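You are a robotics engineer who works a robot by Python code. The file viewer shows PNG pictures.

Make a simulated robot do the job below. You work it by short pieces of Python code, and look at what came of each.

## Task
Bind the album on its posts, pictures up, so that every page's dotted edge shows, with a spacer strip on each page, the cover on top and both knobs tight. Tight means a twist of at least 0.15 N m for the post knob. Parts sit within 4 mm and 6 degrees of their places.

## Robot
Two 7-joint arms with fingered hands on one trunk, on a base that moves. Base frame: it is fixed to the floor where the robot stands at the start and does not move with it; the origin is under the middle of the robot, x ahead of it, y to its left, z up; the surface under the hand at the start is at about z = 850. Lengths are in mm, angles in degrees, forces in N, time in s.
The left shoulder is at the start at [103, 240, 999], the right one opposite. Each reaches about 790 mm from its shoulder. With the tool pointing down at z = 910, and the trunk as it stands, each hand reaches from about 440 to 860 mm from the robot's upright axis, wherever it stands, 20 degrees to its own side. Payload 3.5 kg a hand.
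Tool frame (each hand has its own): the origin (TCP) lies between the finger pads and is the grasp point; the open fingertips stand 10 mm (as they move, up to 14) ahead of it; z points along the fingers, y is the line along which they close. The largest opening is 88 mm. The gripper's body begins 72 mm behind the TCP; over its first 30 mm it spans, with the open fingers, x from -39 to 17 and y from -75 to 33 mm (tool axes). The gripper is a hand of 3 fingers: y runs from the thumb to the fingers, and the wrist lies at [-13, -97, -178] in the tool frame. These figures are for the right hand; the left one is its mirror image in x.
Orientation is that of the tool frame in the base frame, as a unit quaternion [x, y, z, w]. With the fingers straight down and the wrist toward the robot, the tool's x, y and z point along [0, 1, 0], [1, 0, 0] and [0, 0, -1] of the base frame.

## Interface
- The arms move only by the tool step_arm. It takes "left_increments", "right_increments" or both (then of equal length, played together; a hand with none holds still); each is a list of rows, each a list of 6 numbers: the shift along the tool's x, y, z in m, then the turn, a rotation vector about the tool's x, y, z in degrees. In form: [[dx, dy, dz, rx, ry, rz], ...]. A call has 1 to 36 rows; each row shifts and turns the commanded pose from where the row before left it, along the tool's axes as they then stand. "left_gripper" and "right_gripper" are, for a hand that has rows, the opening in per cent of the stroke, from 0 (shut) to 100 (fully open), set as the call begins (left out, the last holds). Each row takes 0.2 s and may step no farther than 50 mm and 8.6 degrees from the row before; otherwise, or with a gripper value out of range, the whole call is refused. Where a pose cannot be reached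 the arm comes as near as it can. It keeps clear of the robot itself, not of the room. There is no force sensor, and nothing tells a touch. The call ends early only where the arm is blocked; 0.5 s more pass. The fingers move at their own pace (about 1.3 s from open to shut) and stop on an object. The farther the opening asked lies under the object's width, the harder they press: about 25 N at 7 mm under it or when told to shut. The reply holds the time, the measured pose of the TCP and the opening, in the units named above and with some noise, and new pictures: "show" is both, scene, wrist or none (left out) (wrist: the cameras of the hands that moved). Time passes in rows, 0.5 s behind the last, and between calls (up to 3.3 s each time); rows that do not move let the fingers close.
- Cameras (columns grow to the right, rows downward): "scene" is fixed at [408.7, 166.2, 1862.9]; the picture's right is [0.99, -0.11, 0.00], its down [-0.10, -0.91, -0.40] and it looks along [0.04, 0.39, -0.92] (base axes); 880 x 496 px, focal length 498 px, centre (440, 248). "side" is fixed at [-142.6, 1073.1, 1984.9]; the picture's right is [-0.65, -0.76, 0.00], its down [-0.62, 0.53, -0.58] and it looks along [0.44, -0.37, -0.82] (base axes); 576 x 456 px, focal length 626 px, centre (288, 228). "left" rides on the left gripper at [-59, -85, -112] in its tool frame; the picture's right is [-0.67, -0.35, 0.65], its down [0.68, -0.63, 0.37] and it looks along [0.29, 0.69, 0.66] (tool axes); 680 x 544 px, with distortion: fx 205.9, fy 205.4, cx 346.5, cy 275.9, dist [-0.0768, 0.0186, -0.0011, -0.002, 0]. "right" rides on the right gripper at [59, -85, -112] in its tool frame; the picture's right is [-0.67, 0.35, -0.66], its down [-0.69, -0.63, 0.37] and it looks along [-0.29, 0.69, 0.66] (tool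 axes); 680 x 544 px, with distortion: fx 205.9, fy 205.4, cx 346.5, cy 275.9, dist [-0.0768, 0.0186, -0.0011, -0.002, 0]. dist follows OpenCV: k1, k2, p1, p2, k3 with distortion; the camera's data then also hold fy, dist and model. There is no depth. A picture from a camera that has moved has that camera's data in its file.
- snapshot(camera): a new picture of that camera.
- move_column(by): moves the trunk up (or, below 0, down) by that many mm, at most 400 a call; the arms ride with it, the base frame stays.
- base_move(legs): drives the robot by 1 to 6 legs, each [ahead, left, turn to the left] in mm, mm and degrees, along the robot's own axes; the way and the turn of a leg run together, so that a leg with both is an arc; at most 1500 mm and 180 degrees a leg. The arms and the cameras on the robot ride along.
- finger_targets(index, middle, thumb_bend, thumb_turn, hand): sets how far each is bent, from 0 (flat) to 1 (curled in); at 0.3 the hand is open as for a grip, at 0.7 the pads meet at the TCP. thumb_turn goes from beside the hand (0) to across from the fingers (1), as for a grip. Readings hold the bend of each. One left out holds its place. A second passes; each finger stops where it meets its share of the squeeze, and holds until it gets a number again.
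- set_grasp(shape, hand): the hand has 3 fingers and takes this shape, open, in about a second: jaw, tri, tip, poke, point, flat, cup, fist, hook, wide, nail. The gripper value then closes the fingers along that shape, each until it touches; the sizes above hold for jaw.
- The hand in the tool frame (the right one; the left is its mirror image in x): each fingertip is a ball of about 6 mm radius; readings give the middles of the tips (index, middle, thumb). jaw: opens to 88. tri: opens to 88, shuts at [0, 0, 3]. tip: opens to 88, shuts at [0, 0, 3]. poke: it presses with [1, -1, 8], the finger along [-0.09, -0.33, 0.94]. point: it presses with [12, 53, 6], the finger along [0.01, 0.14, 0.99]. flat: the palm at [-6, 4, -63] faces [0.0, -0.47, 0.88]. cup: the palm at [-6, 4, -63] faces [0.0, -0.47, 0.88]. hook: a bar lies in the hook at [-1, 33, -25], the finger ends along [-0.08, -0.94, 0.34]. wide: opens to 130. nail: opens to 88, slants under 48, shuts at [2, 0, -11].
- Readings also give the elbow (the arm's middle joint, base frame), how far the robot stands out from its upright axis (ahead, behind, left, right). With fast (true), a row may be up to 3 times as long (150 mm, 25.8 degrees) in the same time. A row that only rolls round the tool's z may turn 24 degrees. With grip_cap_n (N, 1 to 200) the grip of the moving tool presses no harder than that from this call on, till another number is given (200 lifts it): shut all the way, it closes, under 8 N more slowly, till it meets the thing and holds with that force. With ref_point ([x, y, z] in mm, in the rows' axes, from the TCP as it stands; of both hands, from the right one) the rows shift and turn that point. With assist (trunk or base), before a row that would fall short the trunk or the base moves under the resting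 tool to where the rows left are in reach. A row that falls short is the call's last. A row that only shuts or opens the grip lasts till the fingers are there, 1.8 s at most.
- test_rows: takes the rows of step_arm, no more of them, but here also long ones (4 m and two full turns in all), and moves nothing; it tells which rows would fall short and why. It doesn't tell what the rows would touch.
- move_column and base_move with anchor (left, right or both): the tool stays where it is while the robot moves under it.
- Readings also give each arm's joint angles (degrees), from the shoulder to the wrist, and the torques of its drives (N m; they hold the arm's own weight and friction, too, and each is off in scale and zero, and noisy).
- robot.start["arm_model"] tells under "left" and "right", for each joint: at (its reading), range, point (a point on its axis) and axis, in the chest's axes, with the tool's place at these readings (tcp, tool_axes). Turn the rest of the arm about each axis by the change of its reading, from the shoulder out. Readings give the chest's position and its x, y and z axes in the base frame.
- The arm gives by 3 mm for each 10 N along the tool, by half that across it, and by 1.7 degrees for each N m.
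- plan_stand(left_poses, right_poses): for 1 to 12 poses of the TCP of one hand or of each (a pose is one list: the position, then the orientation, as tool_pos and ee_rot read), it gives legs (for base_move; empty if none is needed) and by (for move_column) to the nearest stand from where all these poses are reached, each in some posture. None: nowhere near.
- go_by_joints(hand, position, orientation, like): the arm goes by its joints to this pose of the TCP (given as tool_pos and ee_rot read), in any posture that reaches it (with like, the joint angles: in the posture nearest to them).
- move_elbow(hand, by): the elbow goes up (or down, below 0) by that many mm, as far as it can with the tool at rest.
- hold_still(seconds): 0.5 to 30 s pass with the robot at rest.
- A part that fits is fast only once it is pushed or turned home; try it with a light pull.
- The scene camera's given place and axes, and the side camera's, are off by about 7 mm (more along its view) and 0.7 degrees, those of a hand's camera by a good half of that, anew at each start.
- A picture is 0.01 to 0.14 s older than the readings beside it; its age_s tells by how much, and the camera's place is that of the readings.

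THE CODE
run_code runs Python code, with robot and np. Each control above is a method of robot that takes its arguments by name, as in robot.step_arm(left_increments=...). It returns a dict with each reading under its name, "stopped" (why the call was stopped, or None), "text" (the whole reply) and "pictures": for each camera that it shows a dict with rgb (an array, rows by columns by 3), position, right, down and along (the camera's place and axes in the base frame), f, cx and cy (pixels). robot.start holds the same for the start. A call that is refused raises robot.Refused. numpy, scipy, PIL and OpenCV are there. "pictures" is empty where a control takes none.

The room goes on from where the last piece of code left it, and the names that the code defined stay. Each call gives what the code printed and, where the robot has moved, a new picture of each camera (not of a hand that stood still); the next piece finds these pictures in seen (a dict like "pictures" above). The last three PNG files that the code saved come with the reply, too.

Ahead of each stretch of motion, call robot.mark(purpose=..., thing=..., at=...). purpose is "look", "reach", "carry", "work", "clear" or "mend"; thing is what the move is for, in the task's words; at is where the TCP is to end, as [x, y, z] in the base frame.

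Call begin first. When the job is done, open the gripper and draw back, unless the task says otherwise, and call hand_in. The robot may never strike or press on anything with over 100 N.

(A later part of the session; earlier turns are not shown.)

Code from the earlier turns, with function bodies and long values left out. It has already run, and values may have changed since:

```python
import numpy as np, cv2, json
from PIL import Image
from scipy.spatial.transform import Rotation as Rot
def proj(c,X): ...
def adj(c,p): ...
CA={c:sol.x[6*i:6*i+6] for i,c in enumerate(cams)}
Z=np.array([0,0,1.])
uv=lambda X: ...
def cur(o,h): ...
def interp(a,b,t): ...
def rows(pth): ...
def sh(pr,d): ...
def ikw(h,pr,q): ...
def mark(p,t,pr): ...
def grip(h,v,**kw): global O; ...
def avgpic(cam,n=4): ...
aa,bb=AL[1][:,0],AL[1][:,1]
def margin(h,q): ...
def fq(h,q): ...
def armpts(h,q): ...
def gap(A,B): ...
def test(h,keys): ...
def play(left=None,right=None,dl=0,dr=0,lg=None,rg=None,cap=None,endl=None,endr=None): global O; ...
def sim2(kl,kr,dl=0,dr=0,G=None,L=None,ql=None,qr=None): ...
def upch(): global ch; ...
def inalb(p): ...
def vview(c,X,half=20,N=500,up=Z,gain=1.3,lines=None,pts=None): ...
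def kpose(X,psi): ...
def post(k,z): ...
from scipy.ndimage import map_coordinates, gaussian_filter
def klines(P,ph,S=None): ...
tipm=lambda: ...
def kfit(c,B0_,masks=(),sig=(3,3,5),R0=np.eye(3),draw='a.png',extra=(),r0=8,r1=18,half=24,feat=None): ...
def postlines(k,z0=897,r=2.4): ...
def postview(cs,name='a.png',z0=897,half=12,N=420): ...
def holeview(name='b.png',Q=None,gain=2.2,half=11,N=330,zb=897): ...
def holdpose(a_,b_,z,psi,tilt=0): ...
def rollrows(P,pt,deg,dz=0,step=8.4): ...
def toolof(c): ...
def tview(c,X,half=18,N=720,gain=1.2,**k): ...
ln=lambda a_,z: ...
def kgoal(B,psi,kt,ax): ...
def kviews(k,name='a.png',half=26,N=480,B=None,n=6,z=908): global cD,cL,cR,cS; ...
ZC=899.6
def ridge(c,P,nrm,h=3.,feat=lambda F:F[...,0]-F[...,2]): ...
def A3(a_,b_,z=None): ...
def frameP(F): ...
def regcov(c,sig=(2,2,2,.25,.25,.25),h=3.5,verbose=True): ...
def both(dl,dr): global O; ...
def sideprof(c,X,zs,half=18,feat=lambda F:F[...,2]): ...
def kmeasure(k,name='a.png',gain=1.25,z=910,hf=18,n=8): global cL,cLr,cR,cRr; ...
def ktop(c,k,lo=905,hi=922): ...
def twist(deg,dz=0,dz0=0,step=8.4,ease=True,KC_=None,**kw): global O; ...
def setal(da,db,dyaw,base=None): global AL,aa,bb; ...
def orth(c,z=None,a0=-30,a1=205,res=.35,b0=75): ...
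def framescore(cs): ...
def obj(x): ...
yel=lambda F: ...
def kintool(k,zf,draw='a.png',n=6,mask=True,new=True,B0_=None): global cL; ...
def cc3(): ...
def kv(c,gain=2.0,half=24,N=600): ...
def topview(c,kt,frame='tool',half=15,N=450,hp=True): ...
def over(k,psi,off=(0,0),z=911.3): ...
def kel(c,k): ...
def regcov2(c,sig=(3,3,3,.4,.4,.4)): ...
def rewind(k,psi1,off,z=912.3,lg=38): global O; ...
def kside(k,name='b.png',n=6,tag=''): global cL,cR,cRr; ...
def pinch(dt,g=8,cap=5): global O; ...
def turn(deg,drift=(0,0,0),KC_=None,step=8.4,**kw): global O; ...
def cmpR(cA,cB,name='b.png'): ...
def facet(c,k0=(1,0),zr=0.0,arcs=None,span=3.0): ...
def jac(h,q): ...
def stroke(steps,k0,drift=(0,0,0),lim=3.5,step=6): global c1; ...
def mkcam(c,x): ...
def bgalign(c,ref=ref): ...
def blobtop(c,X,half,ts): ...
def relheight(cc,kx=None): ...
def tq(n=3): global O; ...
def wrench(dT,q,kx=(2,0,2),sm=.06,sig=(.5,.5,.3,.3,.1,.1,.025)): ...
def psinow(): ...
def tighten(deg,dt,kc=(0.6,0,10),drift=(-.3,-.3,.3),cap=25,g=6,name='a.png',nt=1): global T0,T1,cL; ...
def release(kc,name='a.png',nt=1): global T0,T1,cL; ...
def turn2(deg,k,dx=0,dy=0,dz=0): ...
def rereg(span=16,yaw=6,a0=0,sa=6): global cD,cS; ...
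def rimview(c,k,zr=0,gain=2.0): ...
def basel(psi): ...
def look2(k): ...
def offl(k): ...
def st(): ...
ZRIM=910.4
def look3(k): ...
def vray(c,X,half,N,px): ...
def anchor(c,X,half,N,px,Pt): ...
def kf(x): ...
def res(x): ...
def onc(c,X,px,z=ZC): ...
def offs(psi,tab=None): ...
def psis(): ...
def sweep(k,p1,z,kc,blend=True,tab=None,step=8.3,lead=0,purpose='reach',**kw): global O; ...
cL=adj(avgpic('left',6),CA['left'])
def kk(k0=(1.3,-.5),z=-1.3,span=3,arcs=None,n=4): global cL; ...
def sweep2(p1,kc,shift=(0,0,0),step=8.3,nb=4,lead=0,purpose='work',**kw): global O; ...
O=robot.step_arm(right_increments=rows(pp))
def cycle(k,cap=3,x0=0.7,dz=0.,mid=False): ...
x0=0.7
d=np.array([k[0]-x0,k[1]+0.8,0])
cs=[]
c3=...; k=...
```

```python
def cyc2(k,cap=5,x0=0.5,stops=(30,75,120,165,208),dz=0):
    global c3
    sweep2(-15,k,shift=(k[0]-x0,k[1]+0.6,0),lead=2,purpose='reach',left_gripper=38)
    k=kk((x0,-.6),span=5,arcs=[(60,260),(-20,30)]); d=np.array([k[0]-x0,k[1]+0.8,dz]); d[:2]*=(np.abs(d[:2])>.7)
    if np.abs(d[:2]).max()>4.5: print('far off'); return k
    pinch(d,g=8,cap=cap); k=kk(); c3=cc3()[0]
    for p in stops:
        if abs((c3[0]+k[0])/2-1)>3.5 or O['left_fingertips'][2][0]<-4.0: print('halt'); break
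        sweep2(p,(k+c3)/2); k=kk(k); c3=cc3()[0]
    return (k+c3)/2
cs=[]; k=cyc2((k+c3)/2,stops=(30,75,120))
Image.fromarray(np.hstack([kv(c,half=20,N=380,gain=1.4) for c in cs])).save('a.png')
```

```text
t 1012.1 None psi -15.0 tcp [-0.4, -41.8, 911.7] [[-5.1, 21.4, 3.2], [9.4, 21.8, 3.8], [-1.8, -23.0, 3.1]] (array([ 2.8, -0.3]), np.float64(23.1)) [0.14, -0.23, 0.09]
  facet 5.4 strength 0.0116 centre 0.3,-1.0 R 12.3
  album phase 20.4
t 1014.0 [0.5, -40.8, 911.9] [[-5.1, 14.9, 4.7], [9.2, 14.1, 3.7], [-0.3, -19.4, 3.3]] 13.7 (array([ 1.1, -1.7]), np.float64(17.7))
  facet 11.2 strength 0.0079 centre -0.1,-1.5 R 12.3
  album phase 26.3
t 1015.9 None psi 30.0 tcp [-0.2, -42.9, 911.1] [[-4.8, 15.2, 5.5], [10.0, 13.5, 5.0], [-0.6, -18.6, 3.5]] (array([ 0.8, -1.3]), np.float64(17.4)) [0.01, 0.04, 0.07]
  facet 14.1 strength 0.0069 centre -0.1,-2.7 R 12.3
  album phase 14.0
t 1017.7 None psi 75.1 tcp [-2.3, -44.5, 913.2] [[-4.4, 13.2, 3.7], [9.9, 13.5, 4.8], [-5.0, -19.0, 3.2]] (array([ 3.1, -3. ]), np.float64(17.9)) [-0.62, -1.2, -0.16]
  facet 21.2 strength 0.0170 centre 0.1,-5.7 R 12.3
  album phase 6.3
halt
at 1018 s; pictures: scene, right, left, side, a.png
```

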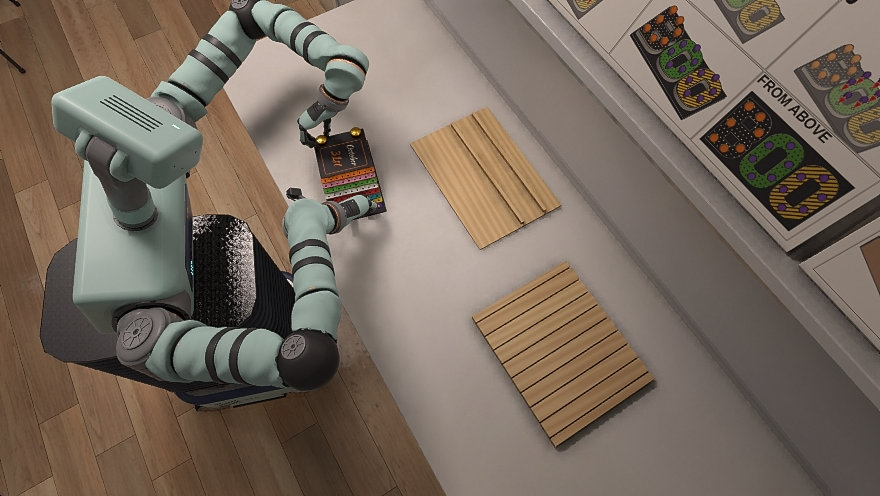

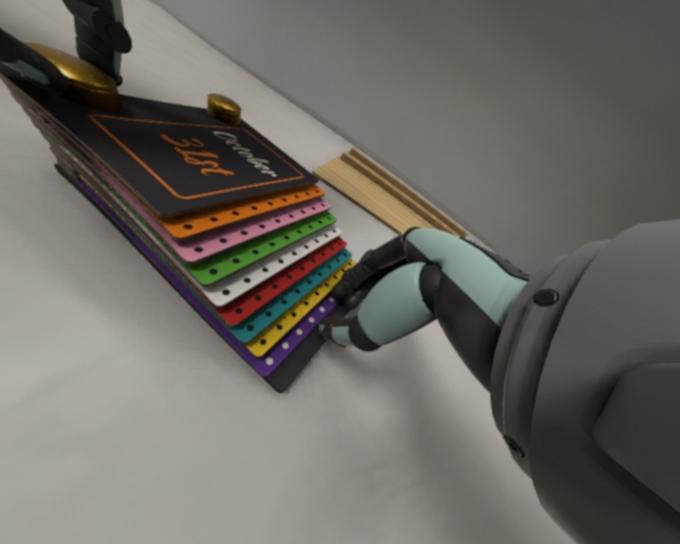

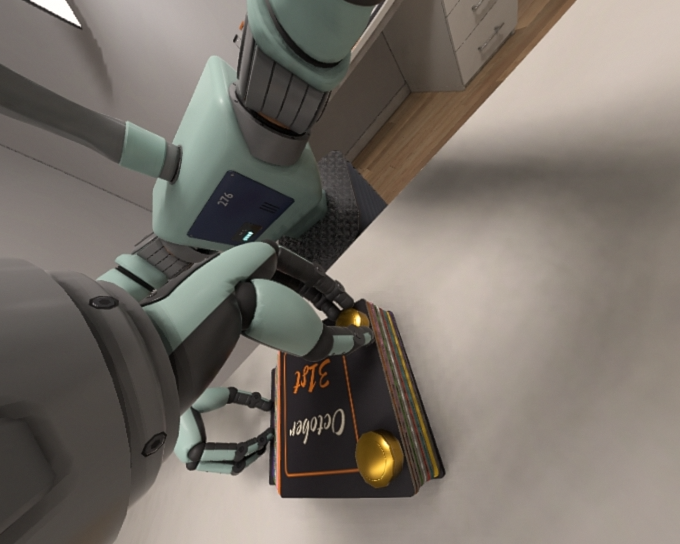

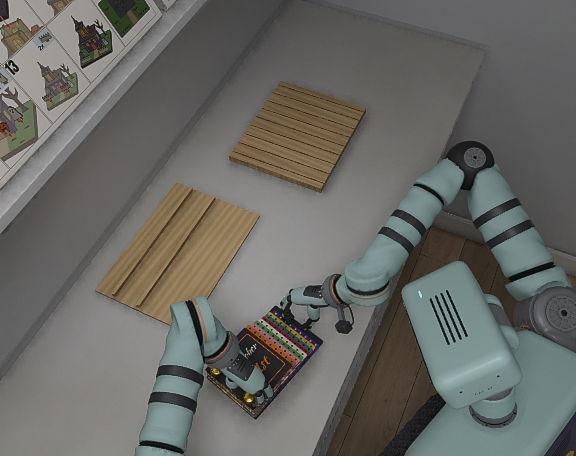

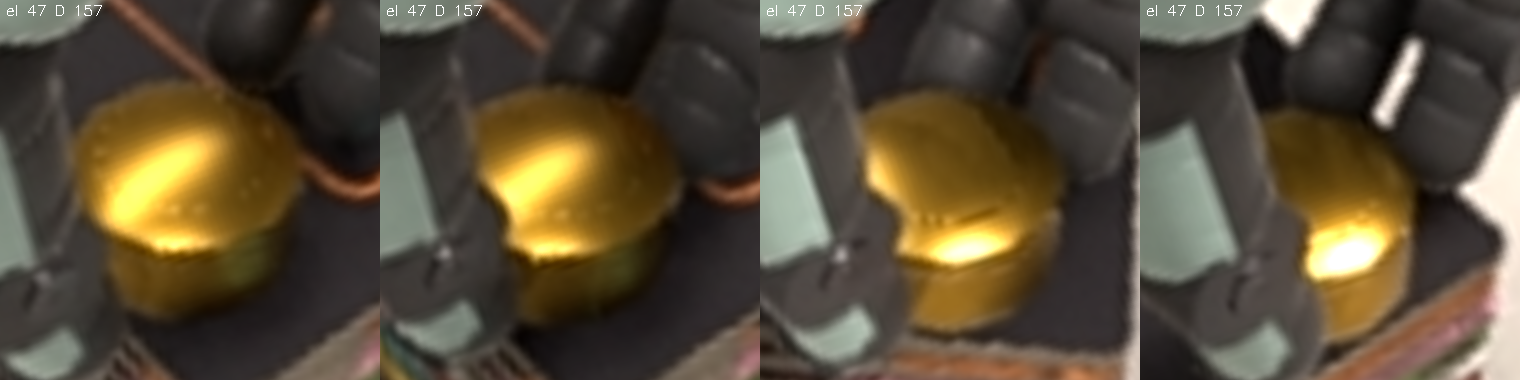

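```python
T1=np.array(O['left_joint torques']); mark('clear','knob',cur(O,'left')); grip('left',42); T0=np.array(O['left_joint torques']); print(T1,T0)
wrench(T1-T0,O['left_joint angles'],(0,-3,4))
cs=[]; k=kk((0,-3),span=5,arcs=[(110,250),(-30,60)],z=toolof(cL)[0][2]-ZRIM-2,n=8); st()
rereg(span=6,yaw=3,sa=4); print(inalb(cur(O,'left')[0]),inalb(cur(O,'right')[0]))
Image.fromarray(kv(cL,half=24,N=600,gain=1.4)).save('a.png')
print([j['range'] for j in robot.start['arm_model']['left']['joints']] if 'joints' in robot.start['arm_model']['left'] else robot.start['arm_model']['left'])
```

```text
t=1018.8 None [554.62 694.14 910.9 ] open 35.5 [[-4.0, 23.3, 3.6], [9.9, 23.8, 3.1], [0.0, -25.2, 2.7]] [0.54, 0.54, 0.54, 1.0]
[ 8.76  1.58  4.38 -0.16 -0.62 -1.2  -0.16] [10.79  4.53  6.1  -0.43  0.28  0.19  0.09]
  F [ 5.1 -0.9  9.9] M [ 0.01 -0.03  0.01] +- [0.06 0.06 0.06] resid [ 0.35 -0.89  0.04  0.05 -0.08  0.06  0.  ]
  facet 21.0 strength 0.0073 centre 2.2,-0.6 R 12.6
  album phase 6.1
1018.8 [[-4.0, 23.3, 3.6], [9.9, 23.8, 3.1], [0.0, -25.2, 2.7]] [0.54, 0.54, 0.54, 1.0] 35.5 [10.79, 4.53, 6.1, -0.43, 0.28, 0.19, 0.09] [-1.5, -42.3, 910.9]
album moved [-2.63 -1.    0.57] score 1007 posts mid [594.7 684.    0. ] from start 22.7 yaw 2.9
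[0.8, -41.3, 910.9] [183.6, -0.7, 865.5]
{'at': [-9.21, 99.76, 83.2, 110.12, 150.37, -131.33, 78.02], 'range': [[-66.0, 170.0], [-23.0, 147.0], [-147.0, 147.0], [2.0, 144.0], [-164.0, 164.0], [-164.0, 164.0], [-172.0, 172.0]], 'point': [[36.1, 171.2, 0.6], [32.9, 238.5, 1.0], [30.9, 327.5, 16.6], [34.2, 530.4, 80.4], [60.3, 510.7, 170.6], [111.2, 415.6, 332.3], [157.0, 415.7, 301.7]], 'axis': [[0.0016, -0.9548, -0.2972], [0.9876, 0.0482, -0.1495], [0.0219, -0.9847, -0.1727], [0.9622, 0.0676, -0.2637], [-0.2623, 0.4894, -0.8317], [-0.8866, -0.1783, -0.4267], [-0.8313, -0.0016, 0.5558]], 'slides': [False, False, False, False, False, False, False], 'tcp': [261.3, 403.3, 196.2], 'tool_axes': [[0.0001, 1.0, 0.0031], [0.9442, -0.0011, 0.3294], [0.3294, 0.0029, -0.9442]]}
at 1019 s; pictures: scene, left, side, a.png
```

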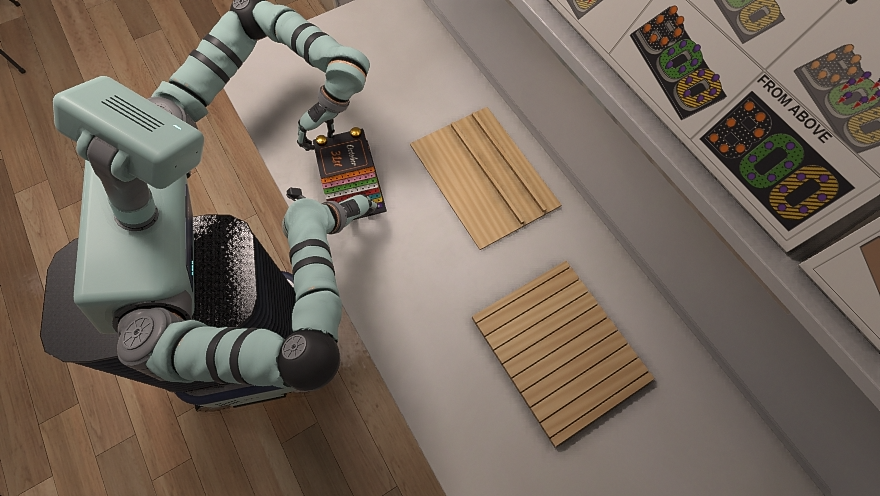

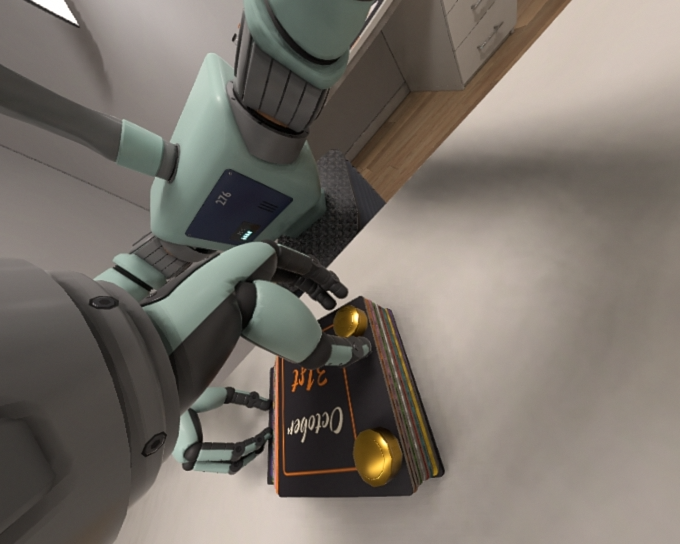

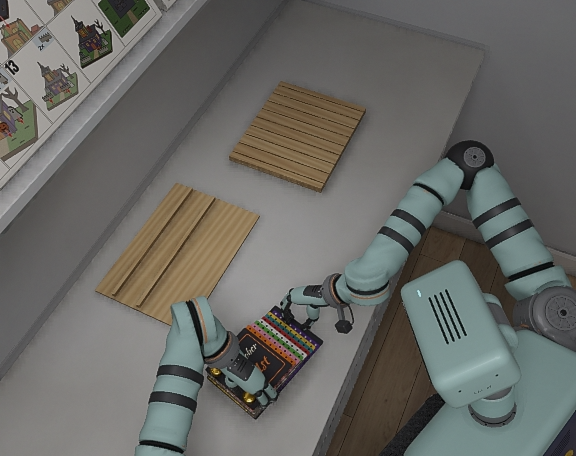

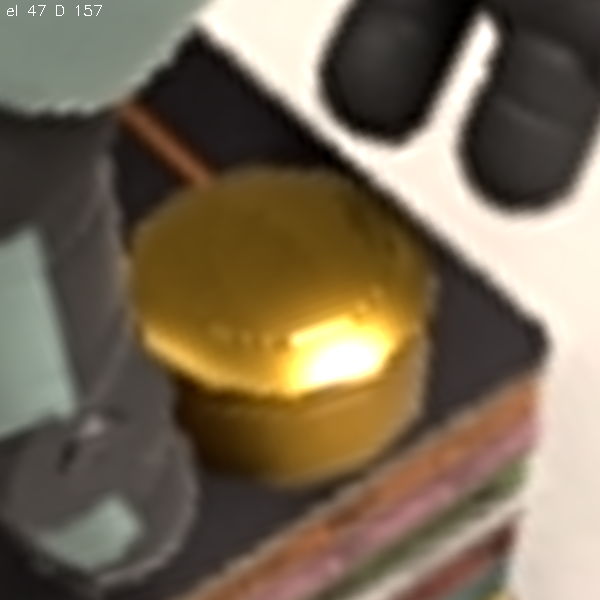

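```python
cs=[]; BLB={75:T0.tolist()}
pinch((1.0,0,-1.4),g=8,cap=5); k=kk(z=0); c3=cc3()[0]; st()
for p in (90,120):
    sweep2(p,(k+c3)/2); k=kk(k,z=0); c3=cc3()[0]; wrench(np.array(O['left_joint torques'])-T0,O['left_joint angles'],(k[0],k[1],4))
    if abs((c3[0]+k[0])/2-1)>3.5 or O['left_fingertips'][2][0]<-4.0: print('halt'); break
Image.fromarray(np.hstack([kv(c,half=20,N=450,gain=1.4) for c in cs])).save('a.png')
```

```text
t 1021.6 [2.0, -42.2, 912.6] [[-4.9, 14.5, 4.5], [9.4, 14.5, 4.1], [-0.4, -19.4, 3.5]] 15.5 (array([ 2.3, -1.8]), np.float64(17.8))
  facet 17.5 strength 0.0240 centre -0.3,-2.3 R 12.3
  album phase 3.3
1021.6 [[-4.9, 14.5, 4.5], [9.4, 14.5, 4.1], [-0.4, -19.4, 3.5]] [0.61, 0.62, 0.61, 1.0] 15.5 [11.42, 2.7, 6.36, -0.34, 0.61, 0.09, 0.02] [2.0, -42.2, 912.6]
t 1022.7 None psi 90.0 tcp [2.9, -42.3, 917.4] [[-4.6, 9.9, 3.4], [9.2, 10.9, 3.2], [-1.1, -12.1, 2.3]] (array([ 3.1, -0.2]), np.float64(12.6)) [-0.27, -0.38, 0.03]
  facet 8.3 strength 0.0089 centre -3.1,-5.3 R 12.6
  album phase 8.3
  F [-0.1  2.3 11.6] M [-0.   -0.02 -0.01] +- [0.06 0.06 0.07] resid [ 0.88 -0.67 -0.37 -0.06 -0.04  0.04  0.  ]
t 1024.0 None psi 119.7 tcp [2.4, -42.5, 920.3] [[-4.5, 10.1, 3.5], [9.2, 10.9, 3.2], [-1.4, -9.8, 0.2]] (array([2.9, 1.1]), np.float64(11.7)) [-0.4, -0.49, 0.0]
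  facet 12.6 strength 0.0078 centre -4.5,-6.1 R 12.6
  album phase 12.3
  F [-0.8  2.7 17.3] M [-0.04 -0.04 -0.  ] +- [0.06 0.06 0.08] resid [ 1.07 -2.38 -0.73 -0.52 -0.13  0.18 -0.01]
at 1024 s; pictures: scene, left, side, a.png
```

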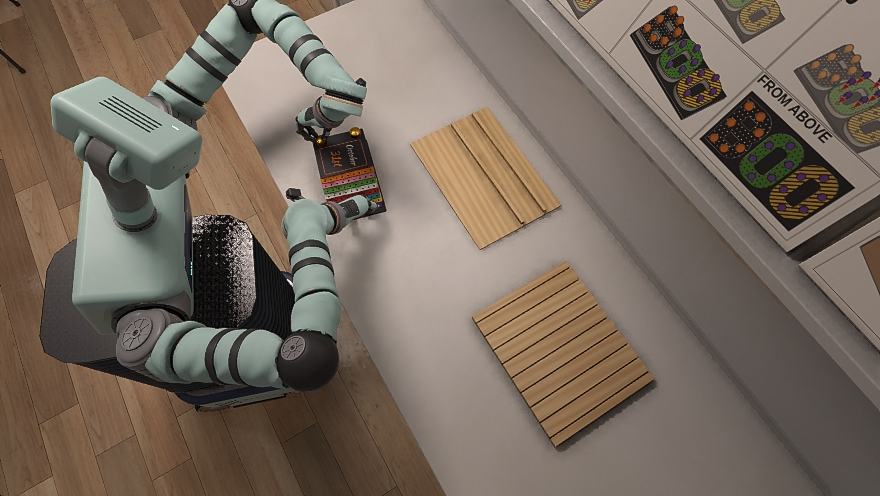

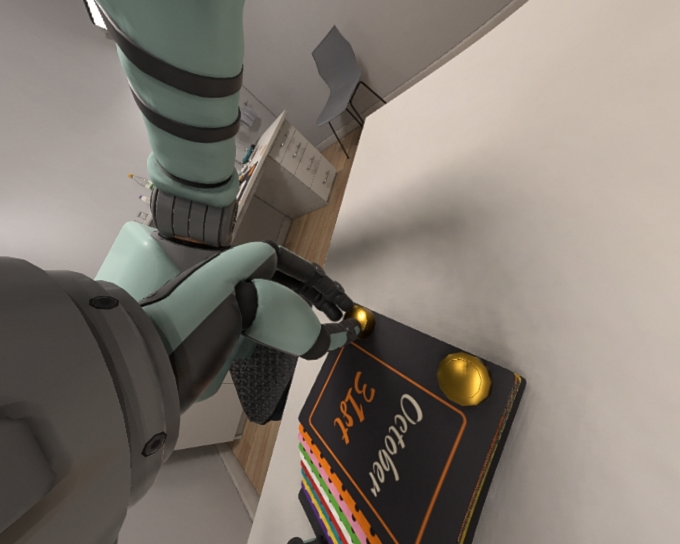

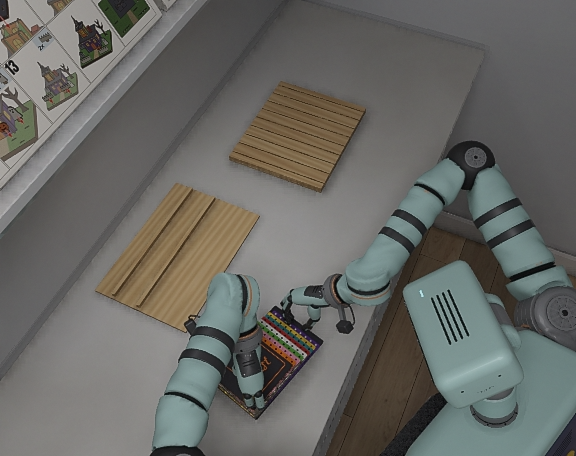

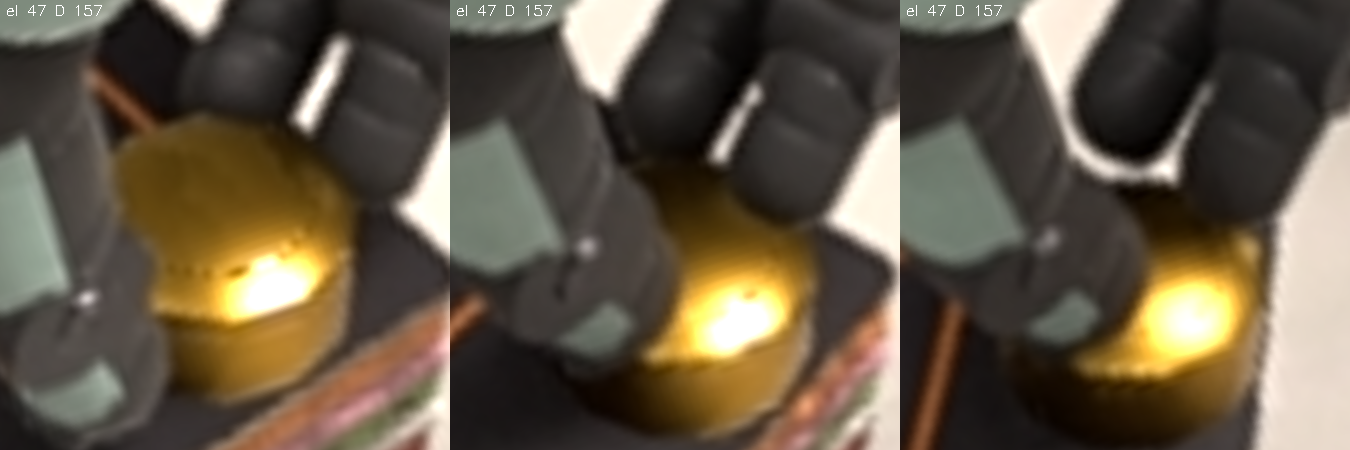

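```python
a=cur(O,'left'); G=sh(a,26*Z); mark('clear','knob',sh(a,18*Z))
O=robot.step_arm(left_increments=rows([a,sh(a,8*Z),sh(a,18*Z),G]),left_gripper=45); st()
def hpose(B,psi,tau,kt=(-2.5,0,3),roll=0):
    """fingers lean by tau from straight down (plus: index side low); the tool point kt lies at B"""
    R=kpose(B,psi)[1]@Rot.from_rotvec(np.radians([0,tau,0])).as_matrix()@Rot.from_rotvec(np.radians([0,0,roll])).as_matrix(); return B-R@np.array(kt,float),R
upch(); q0=np.array(O['left_joint angles']); qr=np.array(O['right_joint angles']); print(q0)
rng=np.random.default_rng(0); RG=np.array(robot.start['arm_model']['left']['range'])
def iks(P,n=14):
    out=[]
    for j in range(n):
        q,e=ikw('left',P,q0 if j==0 else np.clip(q0+rng.normal(0,50,7),RG[:,0]+5,RG[:,1]-5))
        if e<1.5:
            A=armpts('left',q); low=(A[:22,2]-A[:22,3]).min(); out.append((round(margin('left',q).min()),round(low),round(gap(A,armpts('right',qr))),np.round(q).astype(int).tolist(),j))
    return sorted(out,reverse=True)
for tau in (70,-80):
  for k_,psis_ in ((0,(0,30,60,90,120)),(1,(60,90,120,150))):
    for p in psis_:
        pp_=p if tau>0 else p+180
        s=iks(hpose(post(k_,906),pp_,tau),8); print(tau,k_,pp_,s[:1],[x for x in s if x[-1]==0][:1])
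```

```text
1025.7 [[-5.2, 24.7, 2.6], [8.5, 24.7, 3.1], [0.8, -26.2, 3.0]] [0.52, 0.52, 0.53, 1.0] 37.6 [11.33, 2.17, 5.56, -1.47, 0.12, 0.23, 0.08] [0.4, -41.2, 938.7]
[ 128.2   67.5  -93.7  105.1 -105.6  149.   -21.8]
70 0 0 [] []
70 0 30 [(3, 922, 166, [150, 130, -144, 141, -37, 29, 22], 7)] [(3, 922, 166, [150, 130, -144, 141, -37, 29, 21], 0)]
70 0 60 [(25, 834, 170, [22, 69, 10, 119, -64, 86, 16], 6)] [(23, 922, 170, [65, 108, -60, 121, -17, 69, -21], 0)]
70 0 90 [(43, 922, 170, [103, 91, -97, 101, -40, 108, -42], 3)] [(43, 922, 170, [80, 90, -67, 101, -46, 109, -34], 0)]
70 0 120 [(18, 922, 169, [124, 69, -125, 85, -65, 146, -88], 3)] [(11, 922, 169, [102, 73, -90, 85, -80, 153, -77], 0)]
70 1 60 [(42, 922, 171, [69, 93, -55, 102, -30, 76, -13], 3)] [(42, 922, 171, [68, 93, -54, 102, -30, 76, -13], 0)]
70 1 90 [(42, 922, 171, [106, 77, -101, 77, -45, 122, -52], 3)] [(39, 922, 171, [88, 76, -72, 77, -56, 125, -43], 0)]
70 1 120 [] []
70 1 150 [] []
-80 0 180 [] []
-80 0 210 [] []
-80 0 240 [] []
-80 0 270 [(10, 870, 171, [-37, 100, 30, 134, -109, -22, -76], 0)] [(10, 870, 171, [-37, 100, 30, 134, -109, -22, -76], 0)]
-80 0 300 [(23, 870, 171, [109, 103, -119, 116, -141, -58, -29], 0)] [(23, 870, 171, [109, 103, -119, 116, -141, -58, -29], 0)]
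-80 1 240 [] []
-80 1 270 [(22, 692, 173, [24, 33, 23, 122, -115, 74, -149], 7)] [(20, 870, 173, [75, 105, -81, 124, -108, -27, -69], 0)]
-80 1 300 [(21, 870, 173, [116, 88, -126, 97, 12, 68, 116], 4)] [(11, 870, 173, [75, 91, -73, 98, -153, -62, -11], 0)]
-80 1 330 [(42, 870, 172, [77, 69, -62, 70, -46, 109, 130], 5)] [(3, 870, 172, [120, 62, -144, 69, -6, 119, 92], 0)]
at 1026 s; pictures: scene, left, side
```

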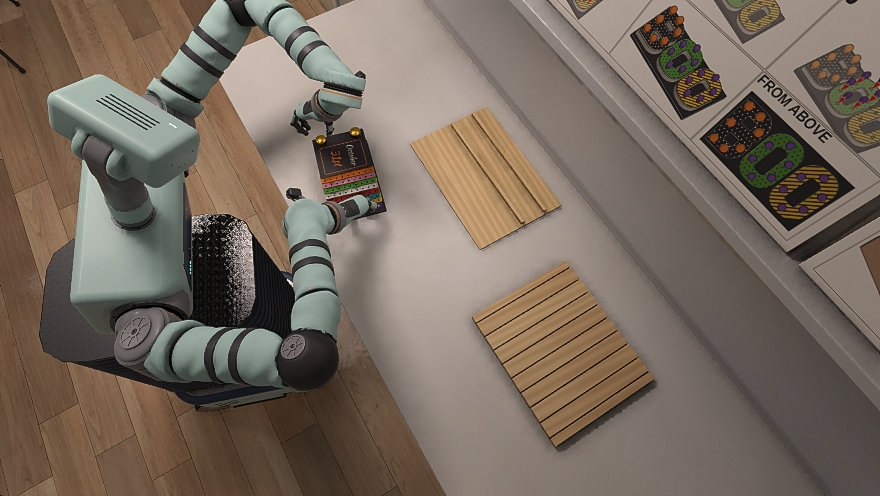

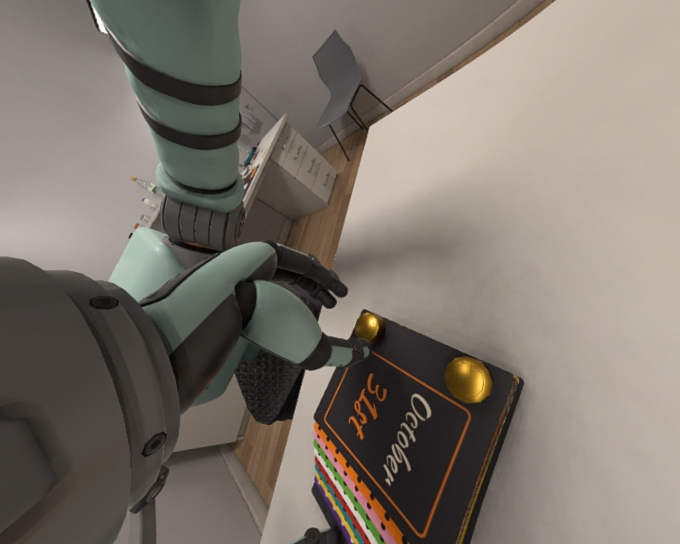

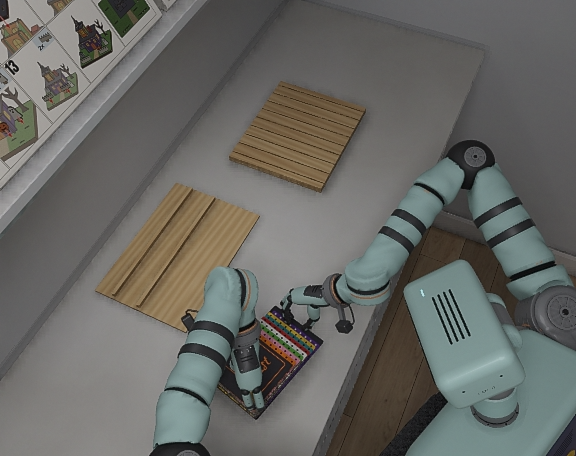

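```python
Bk=post(0,906.8); P0=hpose(Bk,58,65,roll=-5.5); mark('reach','knob',P0)
O=robot.set_grasp(shape='tip',hand='left'); st(); print(O['text'][:900])
```

```text
1026.6 [[-0.1, 46.4, 2.8], [7.5, -3.6, -36.6], [0.6, -48.8, 1.8]] [0.32, 0.91, 0.33, 0.98] 80.4 [11.26, 2.11, 5.52, -1.29, 0.11, 0.22, 0.1] [0.4, -41.0, 938.5]
t: 1026.6
left_tool_pos: [209.5, 863.9, 938.5]
left_ee_rot: [-0.573, 0.82, -0.001, 0.001]
left_opening: 80.4
left_shape: tip
left_bend: [0.32, 0.91, 0.33, 0.98]
left_fingertips: [[-0.1, 46.4, 2.8], [7.5, -3.6, -36.6], [0.6, -48.8, 1.8]]
left_joint angles: [128.2, 67.5, -93.6, 105.1, -105.6, 149.0, -21.7]
left_joint torques: [11.26, 2.11, 5.52, -1.29, 0.11, 0.22, 0.1]
left_elbow: [112.1, 1040.4, 1142.0]
right_tool_pos: [280.4, 690.7, 864.6]
right_ee_rot: [0.554, 0.82, 0.107, -0.09]
right_opening: 20.8
right_shape: jaw
right_bend: [0.61, 0.61, 0.6, 1.0]
right_fingertips: [[5.5, 16.4, 3.3], [-9.0, 16.2, 3.1], [0.5, -16.0, 1.3]]
right_joint angles: [123.6, 51.9, -93.3, 125.4, -143.4, 66.8, -92.3]
right_joint torques: [8.04, -0.2, -0.85, 1.08, 1.5, 0.41, -0.01]
right_elbow: [221.7, 320.4, 1116.1]
trunk travel left (down, up): [-95.0, 359.0]
robot x, y, heading: [-208.8, 614.5, 5.4]
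stands out
at 1027 s; pictures: scene, left, side
```

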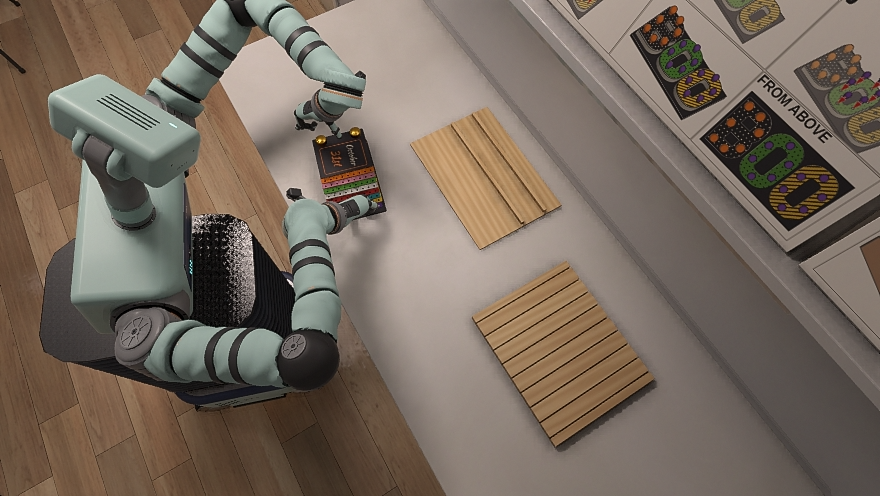

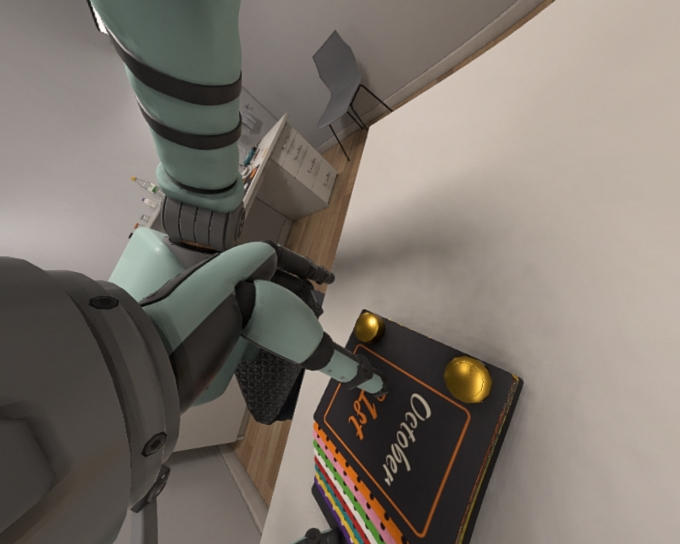

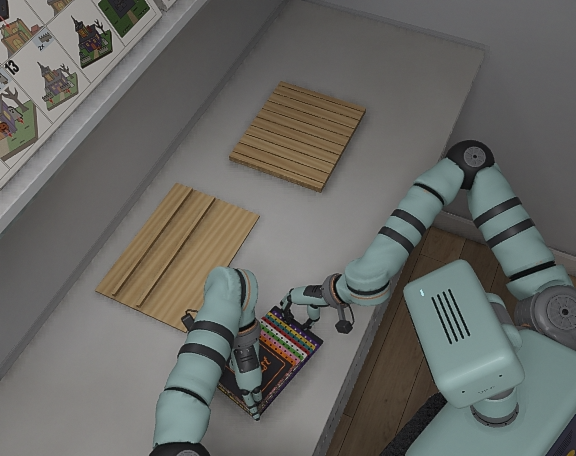

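```python
def facetW(c,k,zr=909.5,span=4.0,k0=(0,0),hide=()):
    """12-gon phase of knob k's rim in the album frame (deg, clockwise from above)"""
    X0_=post(k,zr)+k0[0]*aa+k0[1]*bb; G=np.sqrt(np.clip(c['rgb'].astype(np.float32),1,None)); H=21
    g=np.arange(-H,H+.01,.1); X,Y=np.meshgrid(g,g); px=proj(c,(X0_+X[...,None]*aa-Y[...,None]*bb).reshape(-1,3)).reshape(*X.shape,2)
    im=np.stack([map_coordinates(G[...,j],[px[...,1],px[...,0]],order=3) for j in range(3)],-1); im=gaussian_filter(im,(2,2,0))
    gy,gx=np.gradient(im,axis=(0,1)); s=np.linspace(-.42,.42,9); sc=[]; dd=np.arange(-span,span+.01,.2); C=np.stack(np.meshgrid(dd,dd),-1).reshape(-1,2)
    for ph in np.arange(0,30,2.5):
        best=(-1,)
        for R in(12.0,12.3,12.6):
            th=np.radians(ph+15+30*np.arange(12)); n=np.c_[np.cos(th),np.sin(th)]; e=np.c_[-n[:,1],n[:,0]]
            p=(R*np.cos(np.radians(15))*n[:,None]+e[:,None]*s[None,:,None]*2*R*np.sin(np.radians(15))).reshape(-1,2); nn=np.repeat(n,len(s),0)
            ang=np.degrees(np.arctan2(p[:,1],p[:,0]))%360; ok=np.ones(len(p),bool)
            for lo,hi in hide: ok&=~((ang-lo)%360<hi-lo)
            p=p[ok]; nn=nn[ok]; ij=np.clip(np.round((C[:,None]+p+H)/.1).astype(int),0,len(g)-1)
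            d=gx[ij[...,1],ij[...,0]]*nn[:,0,None]+gy[ij[...,1],ij[...,0]]*nn[:,1,None]; v=np.sqrt(np.sqrt((d**2).sum(-1))).mean(1); j=v.argmax(); best=max(best,(v[j],C[j,0],C[j,1],R))
        sc.append(best)
    v=np.array([b[0] for b in sc]); z=(v*np.exp(2j*np.pi*np.arange(12)/12)).sum(); ph=(np.degrees(np.angle(z))/12)%30; b=sc[int(round(ph/2.5))%12]
    print(f'  knob {k} phase {ph:.1f} strength {abs(z)/v.sum():.4f} centre a {k0[0]+b[1]:.1f} b {k0[1]-b[2]:.1f} R {b[3]}')
    img=np.clip(im**2*1.5,0,255).astype(np.uint8); img=cv2.resize(img,None,fx=1.5,fy=1.5)
    for a_ in np.radians(ph+30*np.arange(12)): cv2.drawMarker(img,(int((b[1]+(b[3]+.8)*np.cos(a_)+H)*15),int((b[2]+(b[3]+.8)*np.sin(a_)+H)*15)),(0,255,0),cv2.MARKER_CROSS,7,1)
    return ph,img,np.array([k0[0]+b[1],k0[1]-b[2]])
cTop=adj(avgpic('left',16),CA['left']); fB=facetW(cTop,0); fA=facetW(cTop,1); cTr=regcov(cTop); facetW(cTr,0); facetW(cTr,1)
Image.fromarray(np.hstack([fB[1],fA[1]])).save('a.png')
KB=post(0,907.0)+fB[2][0]*aa+fB[2][1]*bb
P0=hpose(KB,58,65,kt=(0,0,3),roll=2); PRE=sh(P0,-26*P0[1][:,2]+8*Z)
test('left',[PRE,P0,hpose(KB,112,65,kt=(0,0,3),roll=2)]); q1,_=sim2([PRE],[cur(O,'right')])
for p in (45,58,75,90,105,115):
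    q1,e=ikw('left',hpose(KB,p,65,kt=(0,0,3),roll=2),q1); A=armpts('left',q1); print(p,fq('left',q1),'low',(A[:,2]-A[:,3]).min().round(),'elbow',uv(A[5,:3]).round())
    J=jac('left',q1); Rr=hpose(KB,p,65)[1]; A_=np.c_[(J[:3].T@Rr.T),(J[3:].T@Rr.T)]; w=1/np.array((.5,.5,.3,.3,.08,.08,.025)); Aw=np.r_[A_*w[:,None],np.eye(6)[3:5]/.06]; print('   sd',np.sqrt(np.diag(np.linalg.inv(Aw.T@Aw))).round(3),'dT per Nm',A_[:,5].round(2))
```

```text
knob 0 phase 5.4 strength 0.0100 centre a 2.8 b -2.4 R 12.6
  knob 1 phase 9.1 strength 0.0232 centre a 2.4 b -1.6 R 12.6
  cam shift [-0.41  1.27 -0.54] rot [ 0.2  -0.41 -0.04] n [17, 17, 7, 13] rms px 0.03
  knob 0 phase 4.1 strength 0.0080 centre a 1.8 b 1.0 R 12.6
  knob 1 phase 9.2 strength 0.0211 centre a 1.6 b 0.8 R 12.6
left every row is in reach
gap [118, 125, 137, 148, 156, 161, 164, 166, 167, 169, 171, 173, 174, 175]
err 0 margins 15 19 J4min 105 [84, 115, -75, 124, -22, 71, -15] m20 [123, 51, -94, 125, -144, 67, -92] m19
45 [83, 116, -77, 133, -12, 47, -8] m11 low 882.0 elbow [ 388. 1083. 1102.]
   sd [0.99 1.12 0.77 0.06 0.06 0.14] dT per Nm [-0.26  0.85 -0.32 -0.92  0.38 -0.58  0.34]
58 [83, 109, -76, 124, -22, 65, -13] m20 low 882.0 elbow [ 417. 1074. 1088.]
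   sd [0.81 1.01 0.64 0.06 0.06 0.14] dT per Nm [-0.26  0.85 -0.28 -0.93  0.34 -0.55  0.34]
75 [85, 100, -74, 112, -35, 87, -21] m32 low 882.0 elbow [ 459. 1052. 1067.]
   sd [0.74 0.93 0.56 0.06 0.06 0.14] dT per Nm [-0.27  0.86 -0.21 -0.96  0.27 -0.48  0.34]
90 [87, 91, -73, 103, -48, 107, -31] m41 low 882.0 elbow [ 493. 1025. 1049.]
   sd [0.77 0.88 0.52 0.06 0.06 0.14] dT per Nm [-0.28  0.87 -0.15 -0.97  0.22 -0.39  0.34]
105 [91, 82, -74, 95, -64, 128, -46] m36 low 882.0 elbow [ 524.  990. 1037.]
   sd [0.86 0.88 0.52 0.05 0.06 0.14] dT per Nm [-0.28  0.89 -0.11 -0.98  0.18 -0.22  0.34]
115 [94, 76, -76, 90, -76, 144, -60] m20 low 882.0 elbow [ 540.  964. 1035.]
   sd [0.94 0.95 0.54 0.05 0.06 0.14] dT per Nm [-0.29  0.91 -0.1  -0.98  0.17 -0.03  0.34]
at 1027 s; pictures: scene, side, a.png
```

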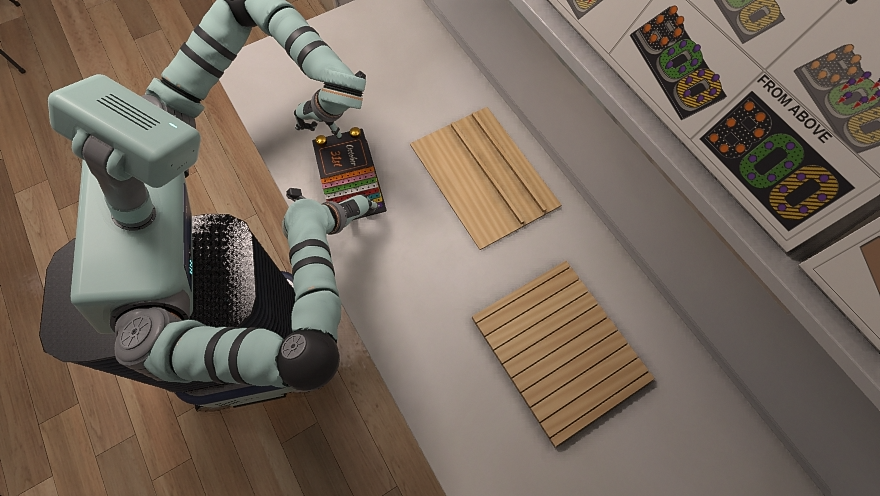

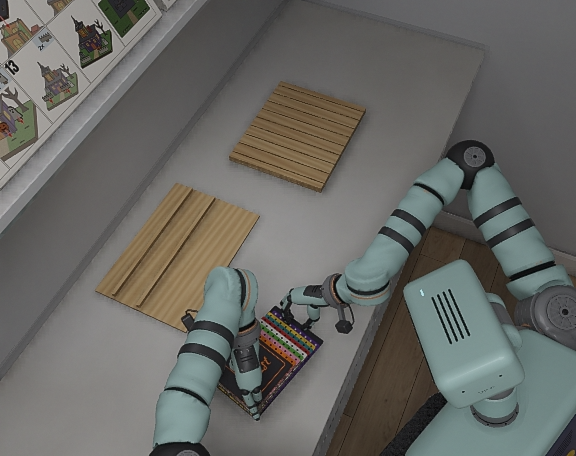

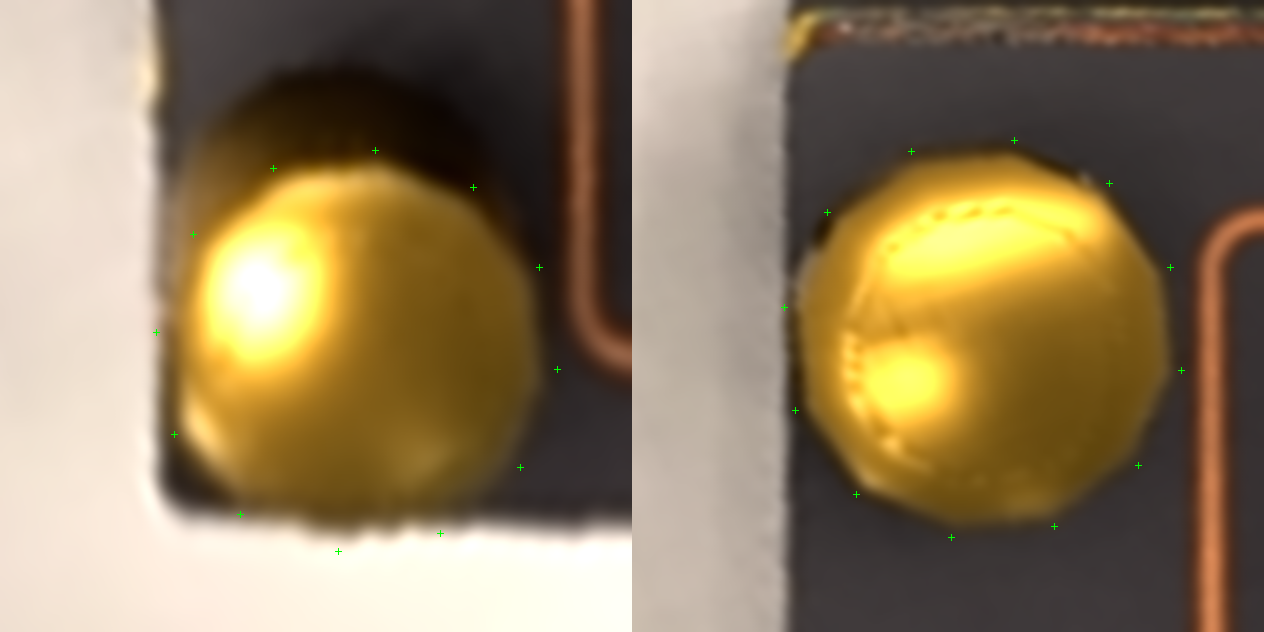

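```python
KB=post(0,907.0)+2.3*aa-1.2*bb
P0=hpose(KB,58,65,kt=(0,0,3),roll=2); PRE=sh(P0,-26*P0[1][:,2]+4*Z)
mark('reach','knob',P0); a=cur(O,'left')
play(left=[sh(interp(a,PRE,.6),12*Z),(PRE,25,6.5)],lg=48); st()
cL=adj(avgpic('left',8),CA['left']); cR=adj(avgpic('right',8),CA['right']); t=toolof(cL); print(inalb(cL['position']))
ll=klines((KB-8*Z,np.eye(3)),5)+[np.array([post(0,ZC)-13*aa-20*bb,post(0,ZC)-13*aa+60*bb])]
Image.fromarray(np.hstack([vview(cL,KB,45,900,gain=1.4),vview(cL,KB,45,900,gain=1.4,lines=ll)])).save('a.png')
```

```text
t=1030.5 left rows 14/14 err [-0.7  0.2  1.5] [-0.1 -0.1  0.1] open 41.7 q [84, 115, -76, 124, -22, 70, -15]
1030.5 [[0.4, 26.9, 2.8], [7.6, -3.2, -39.7], [-0.4, -27.3, 2.5]] [0.51, 0.93, 0.52, 1.0] 41.7 [5.09, 5.42, 5.43, -0.32, 0.39, 0.19, 0.09] [-20.0, -55.9, 924.8]
[-173.0, -48.2, 915.0]
at 1031 s; pictures: scene, left, side, a.png
```

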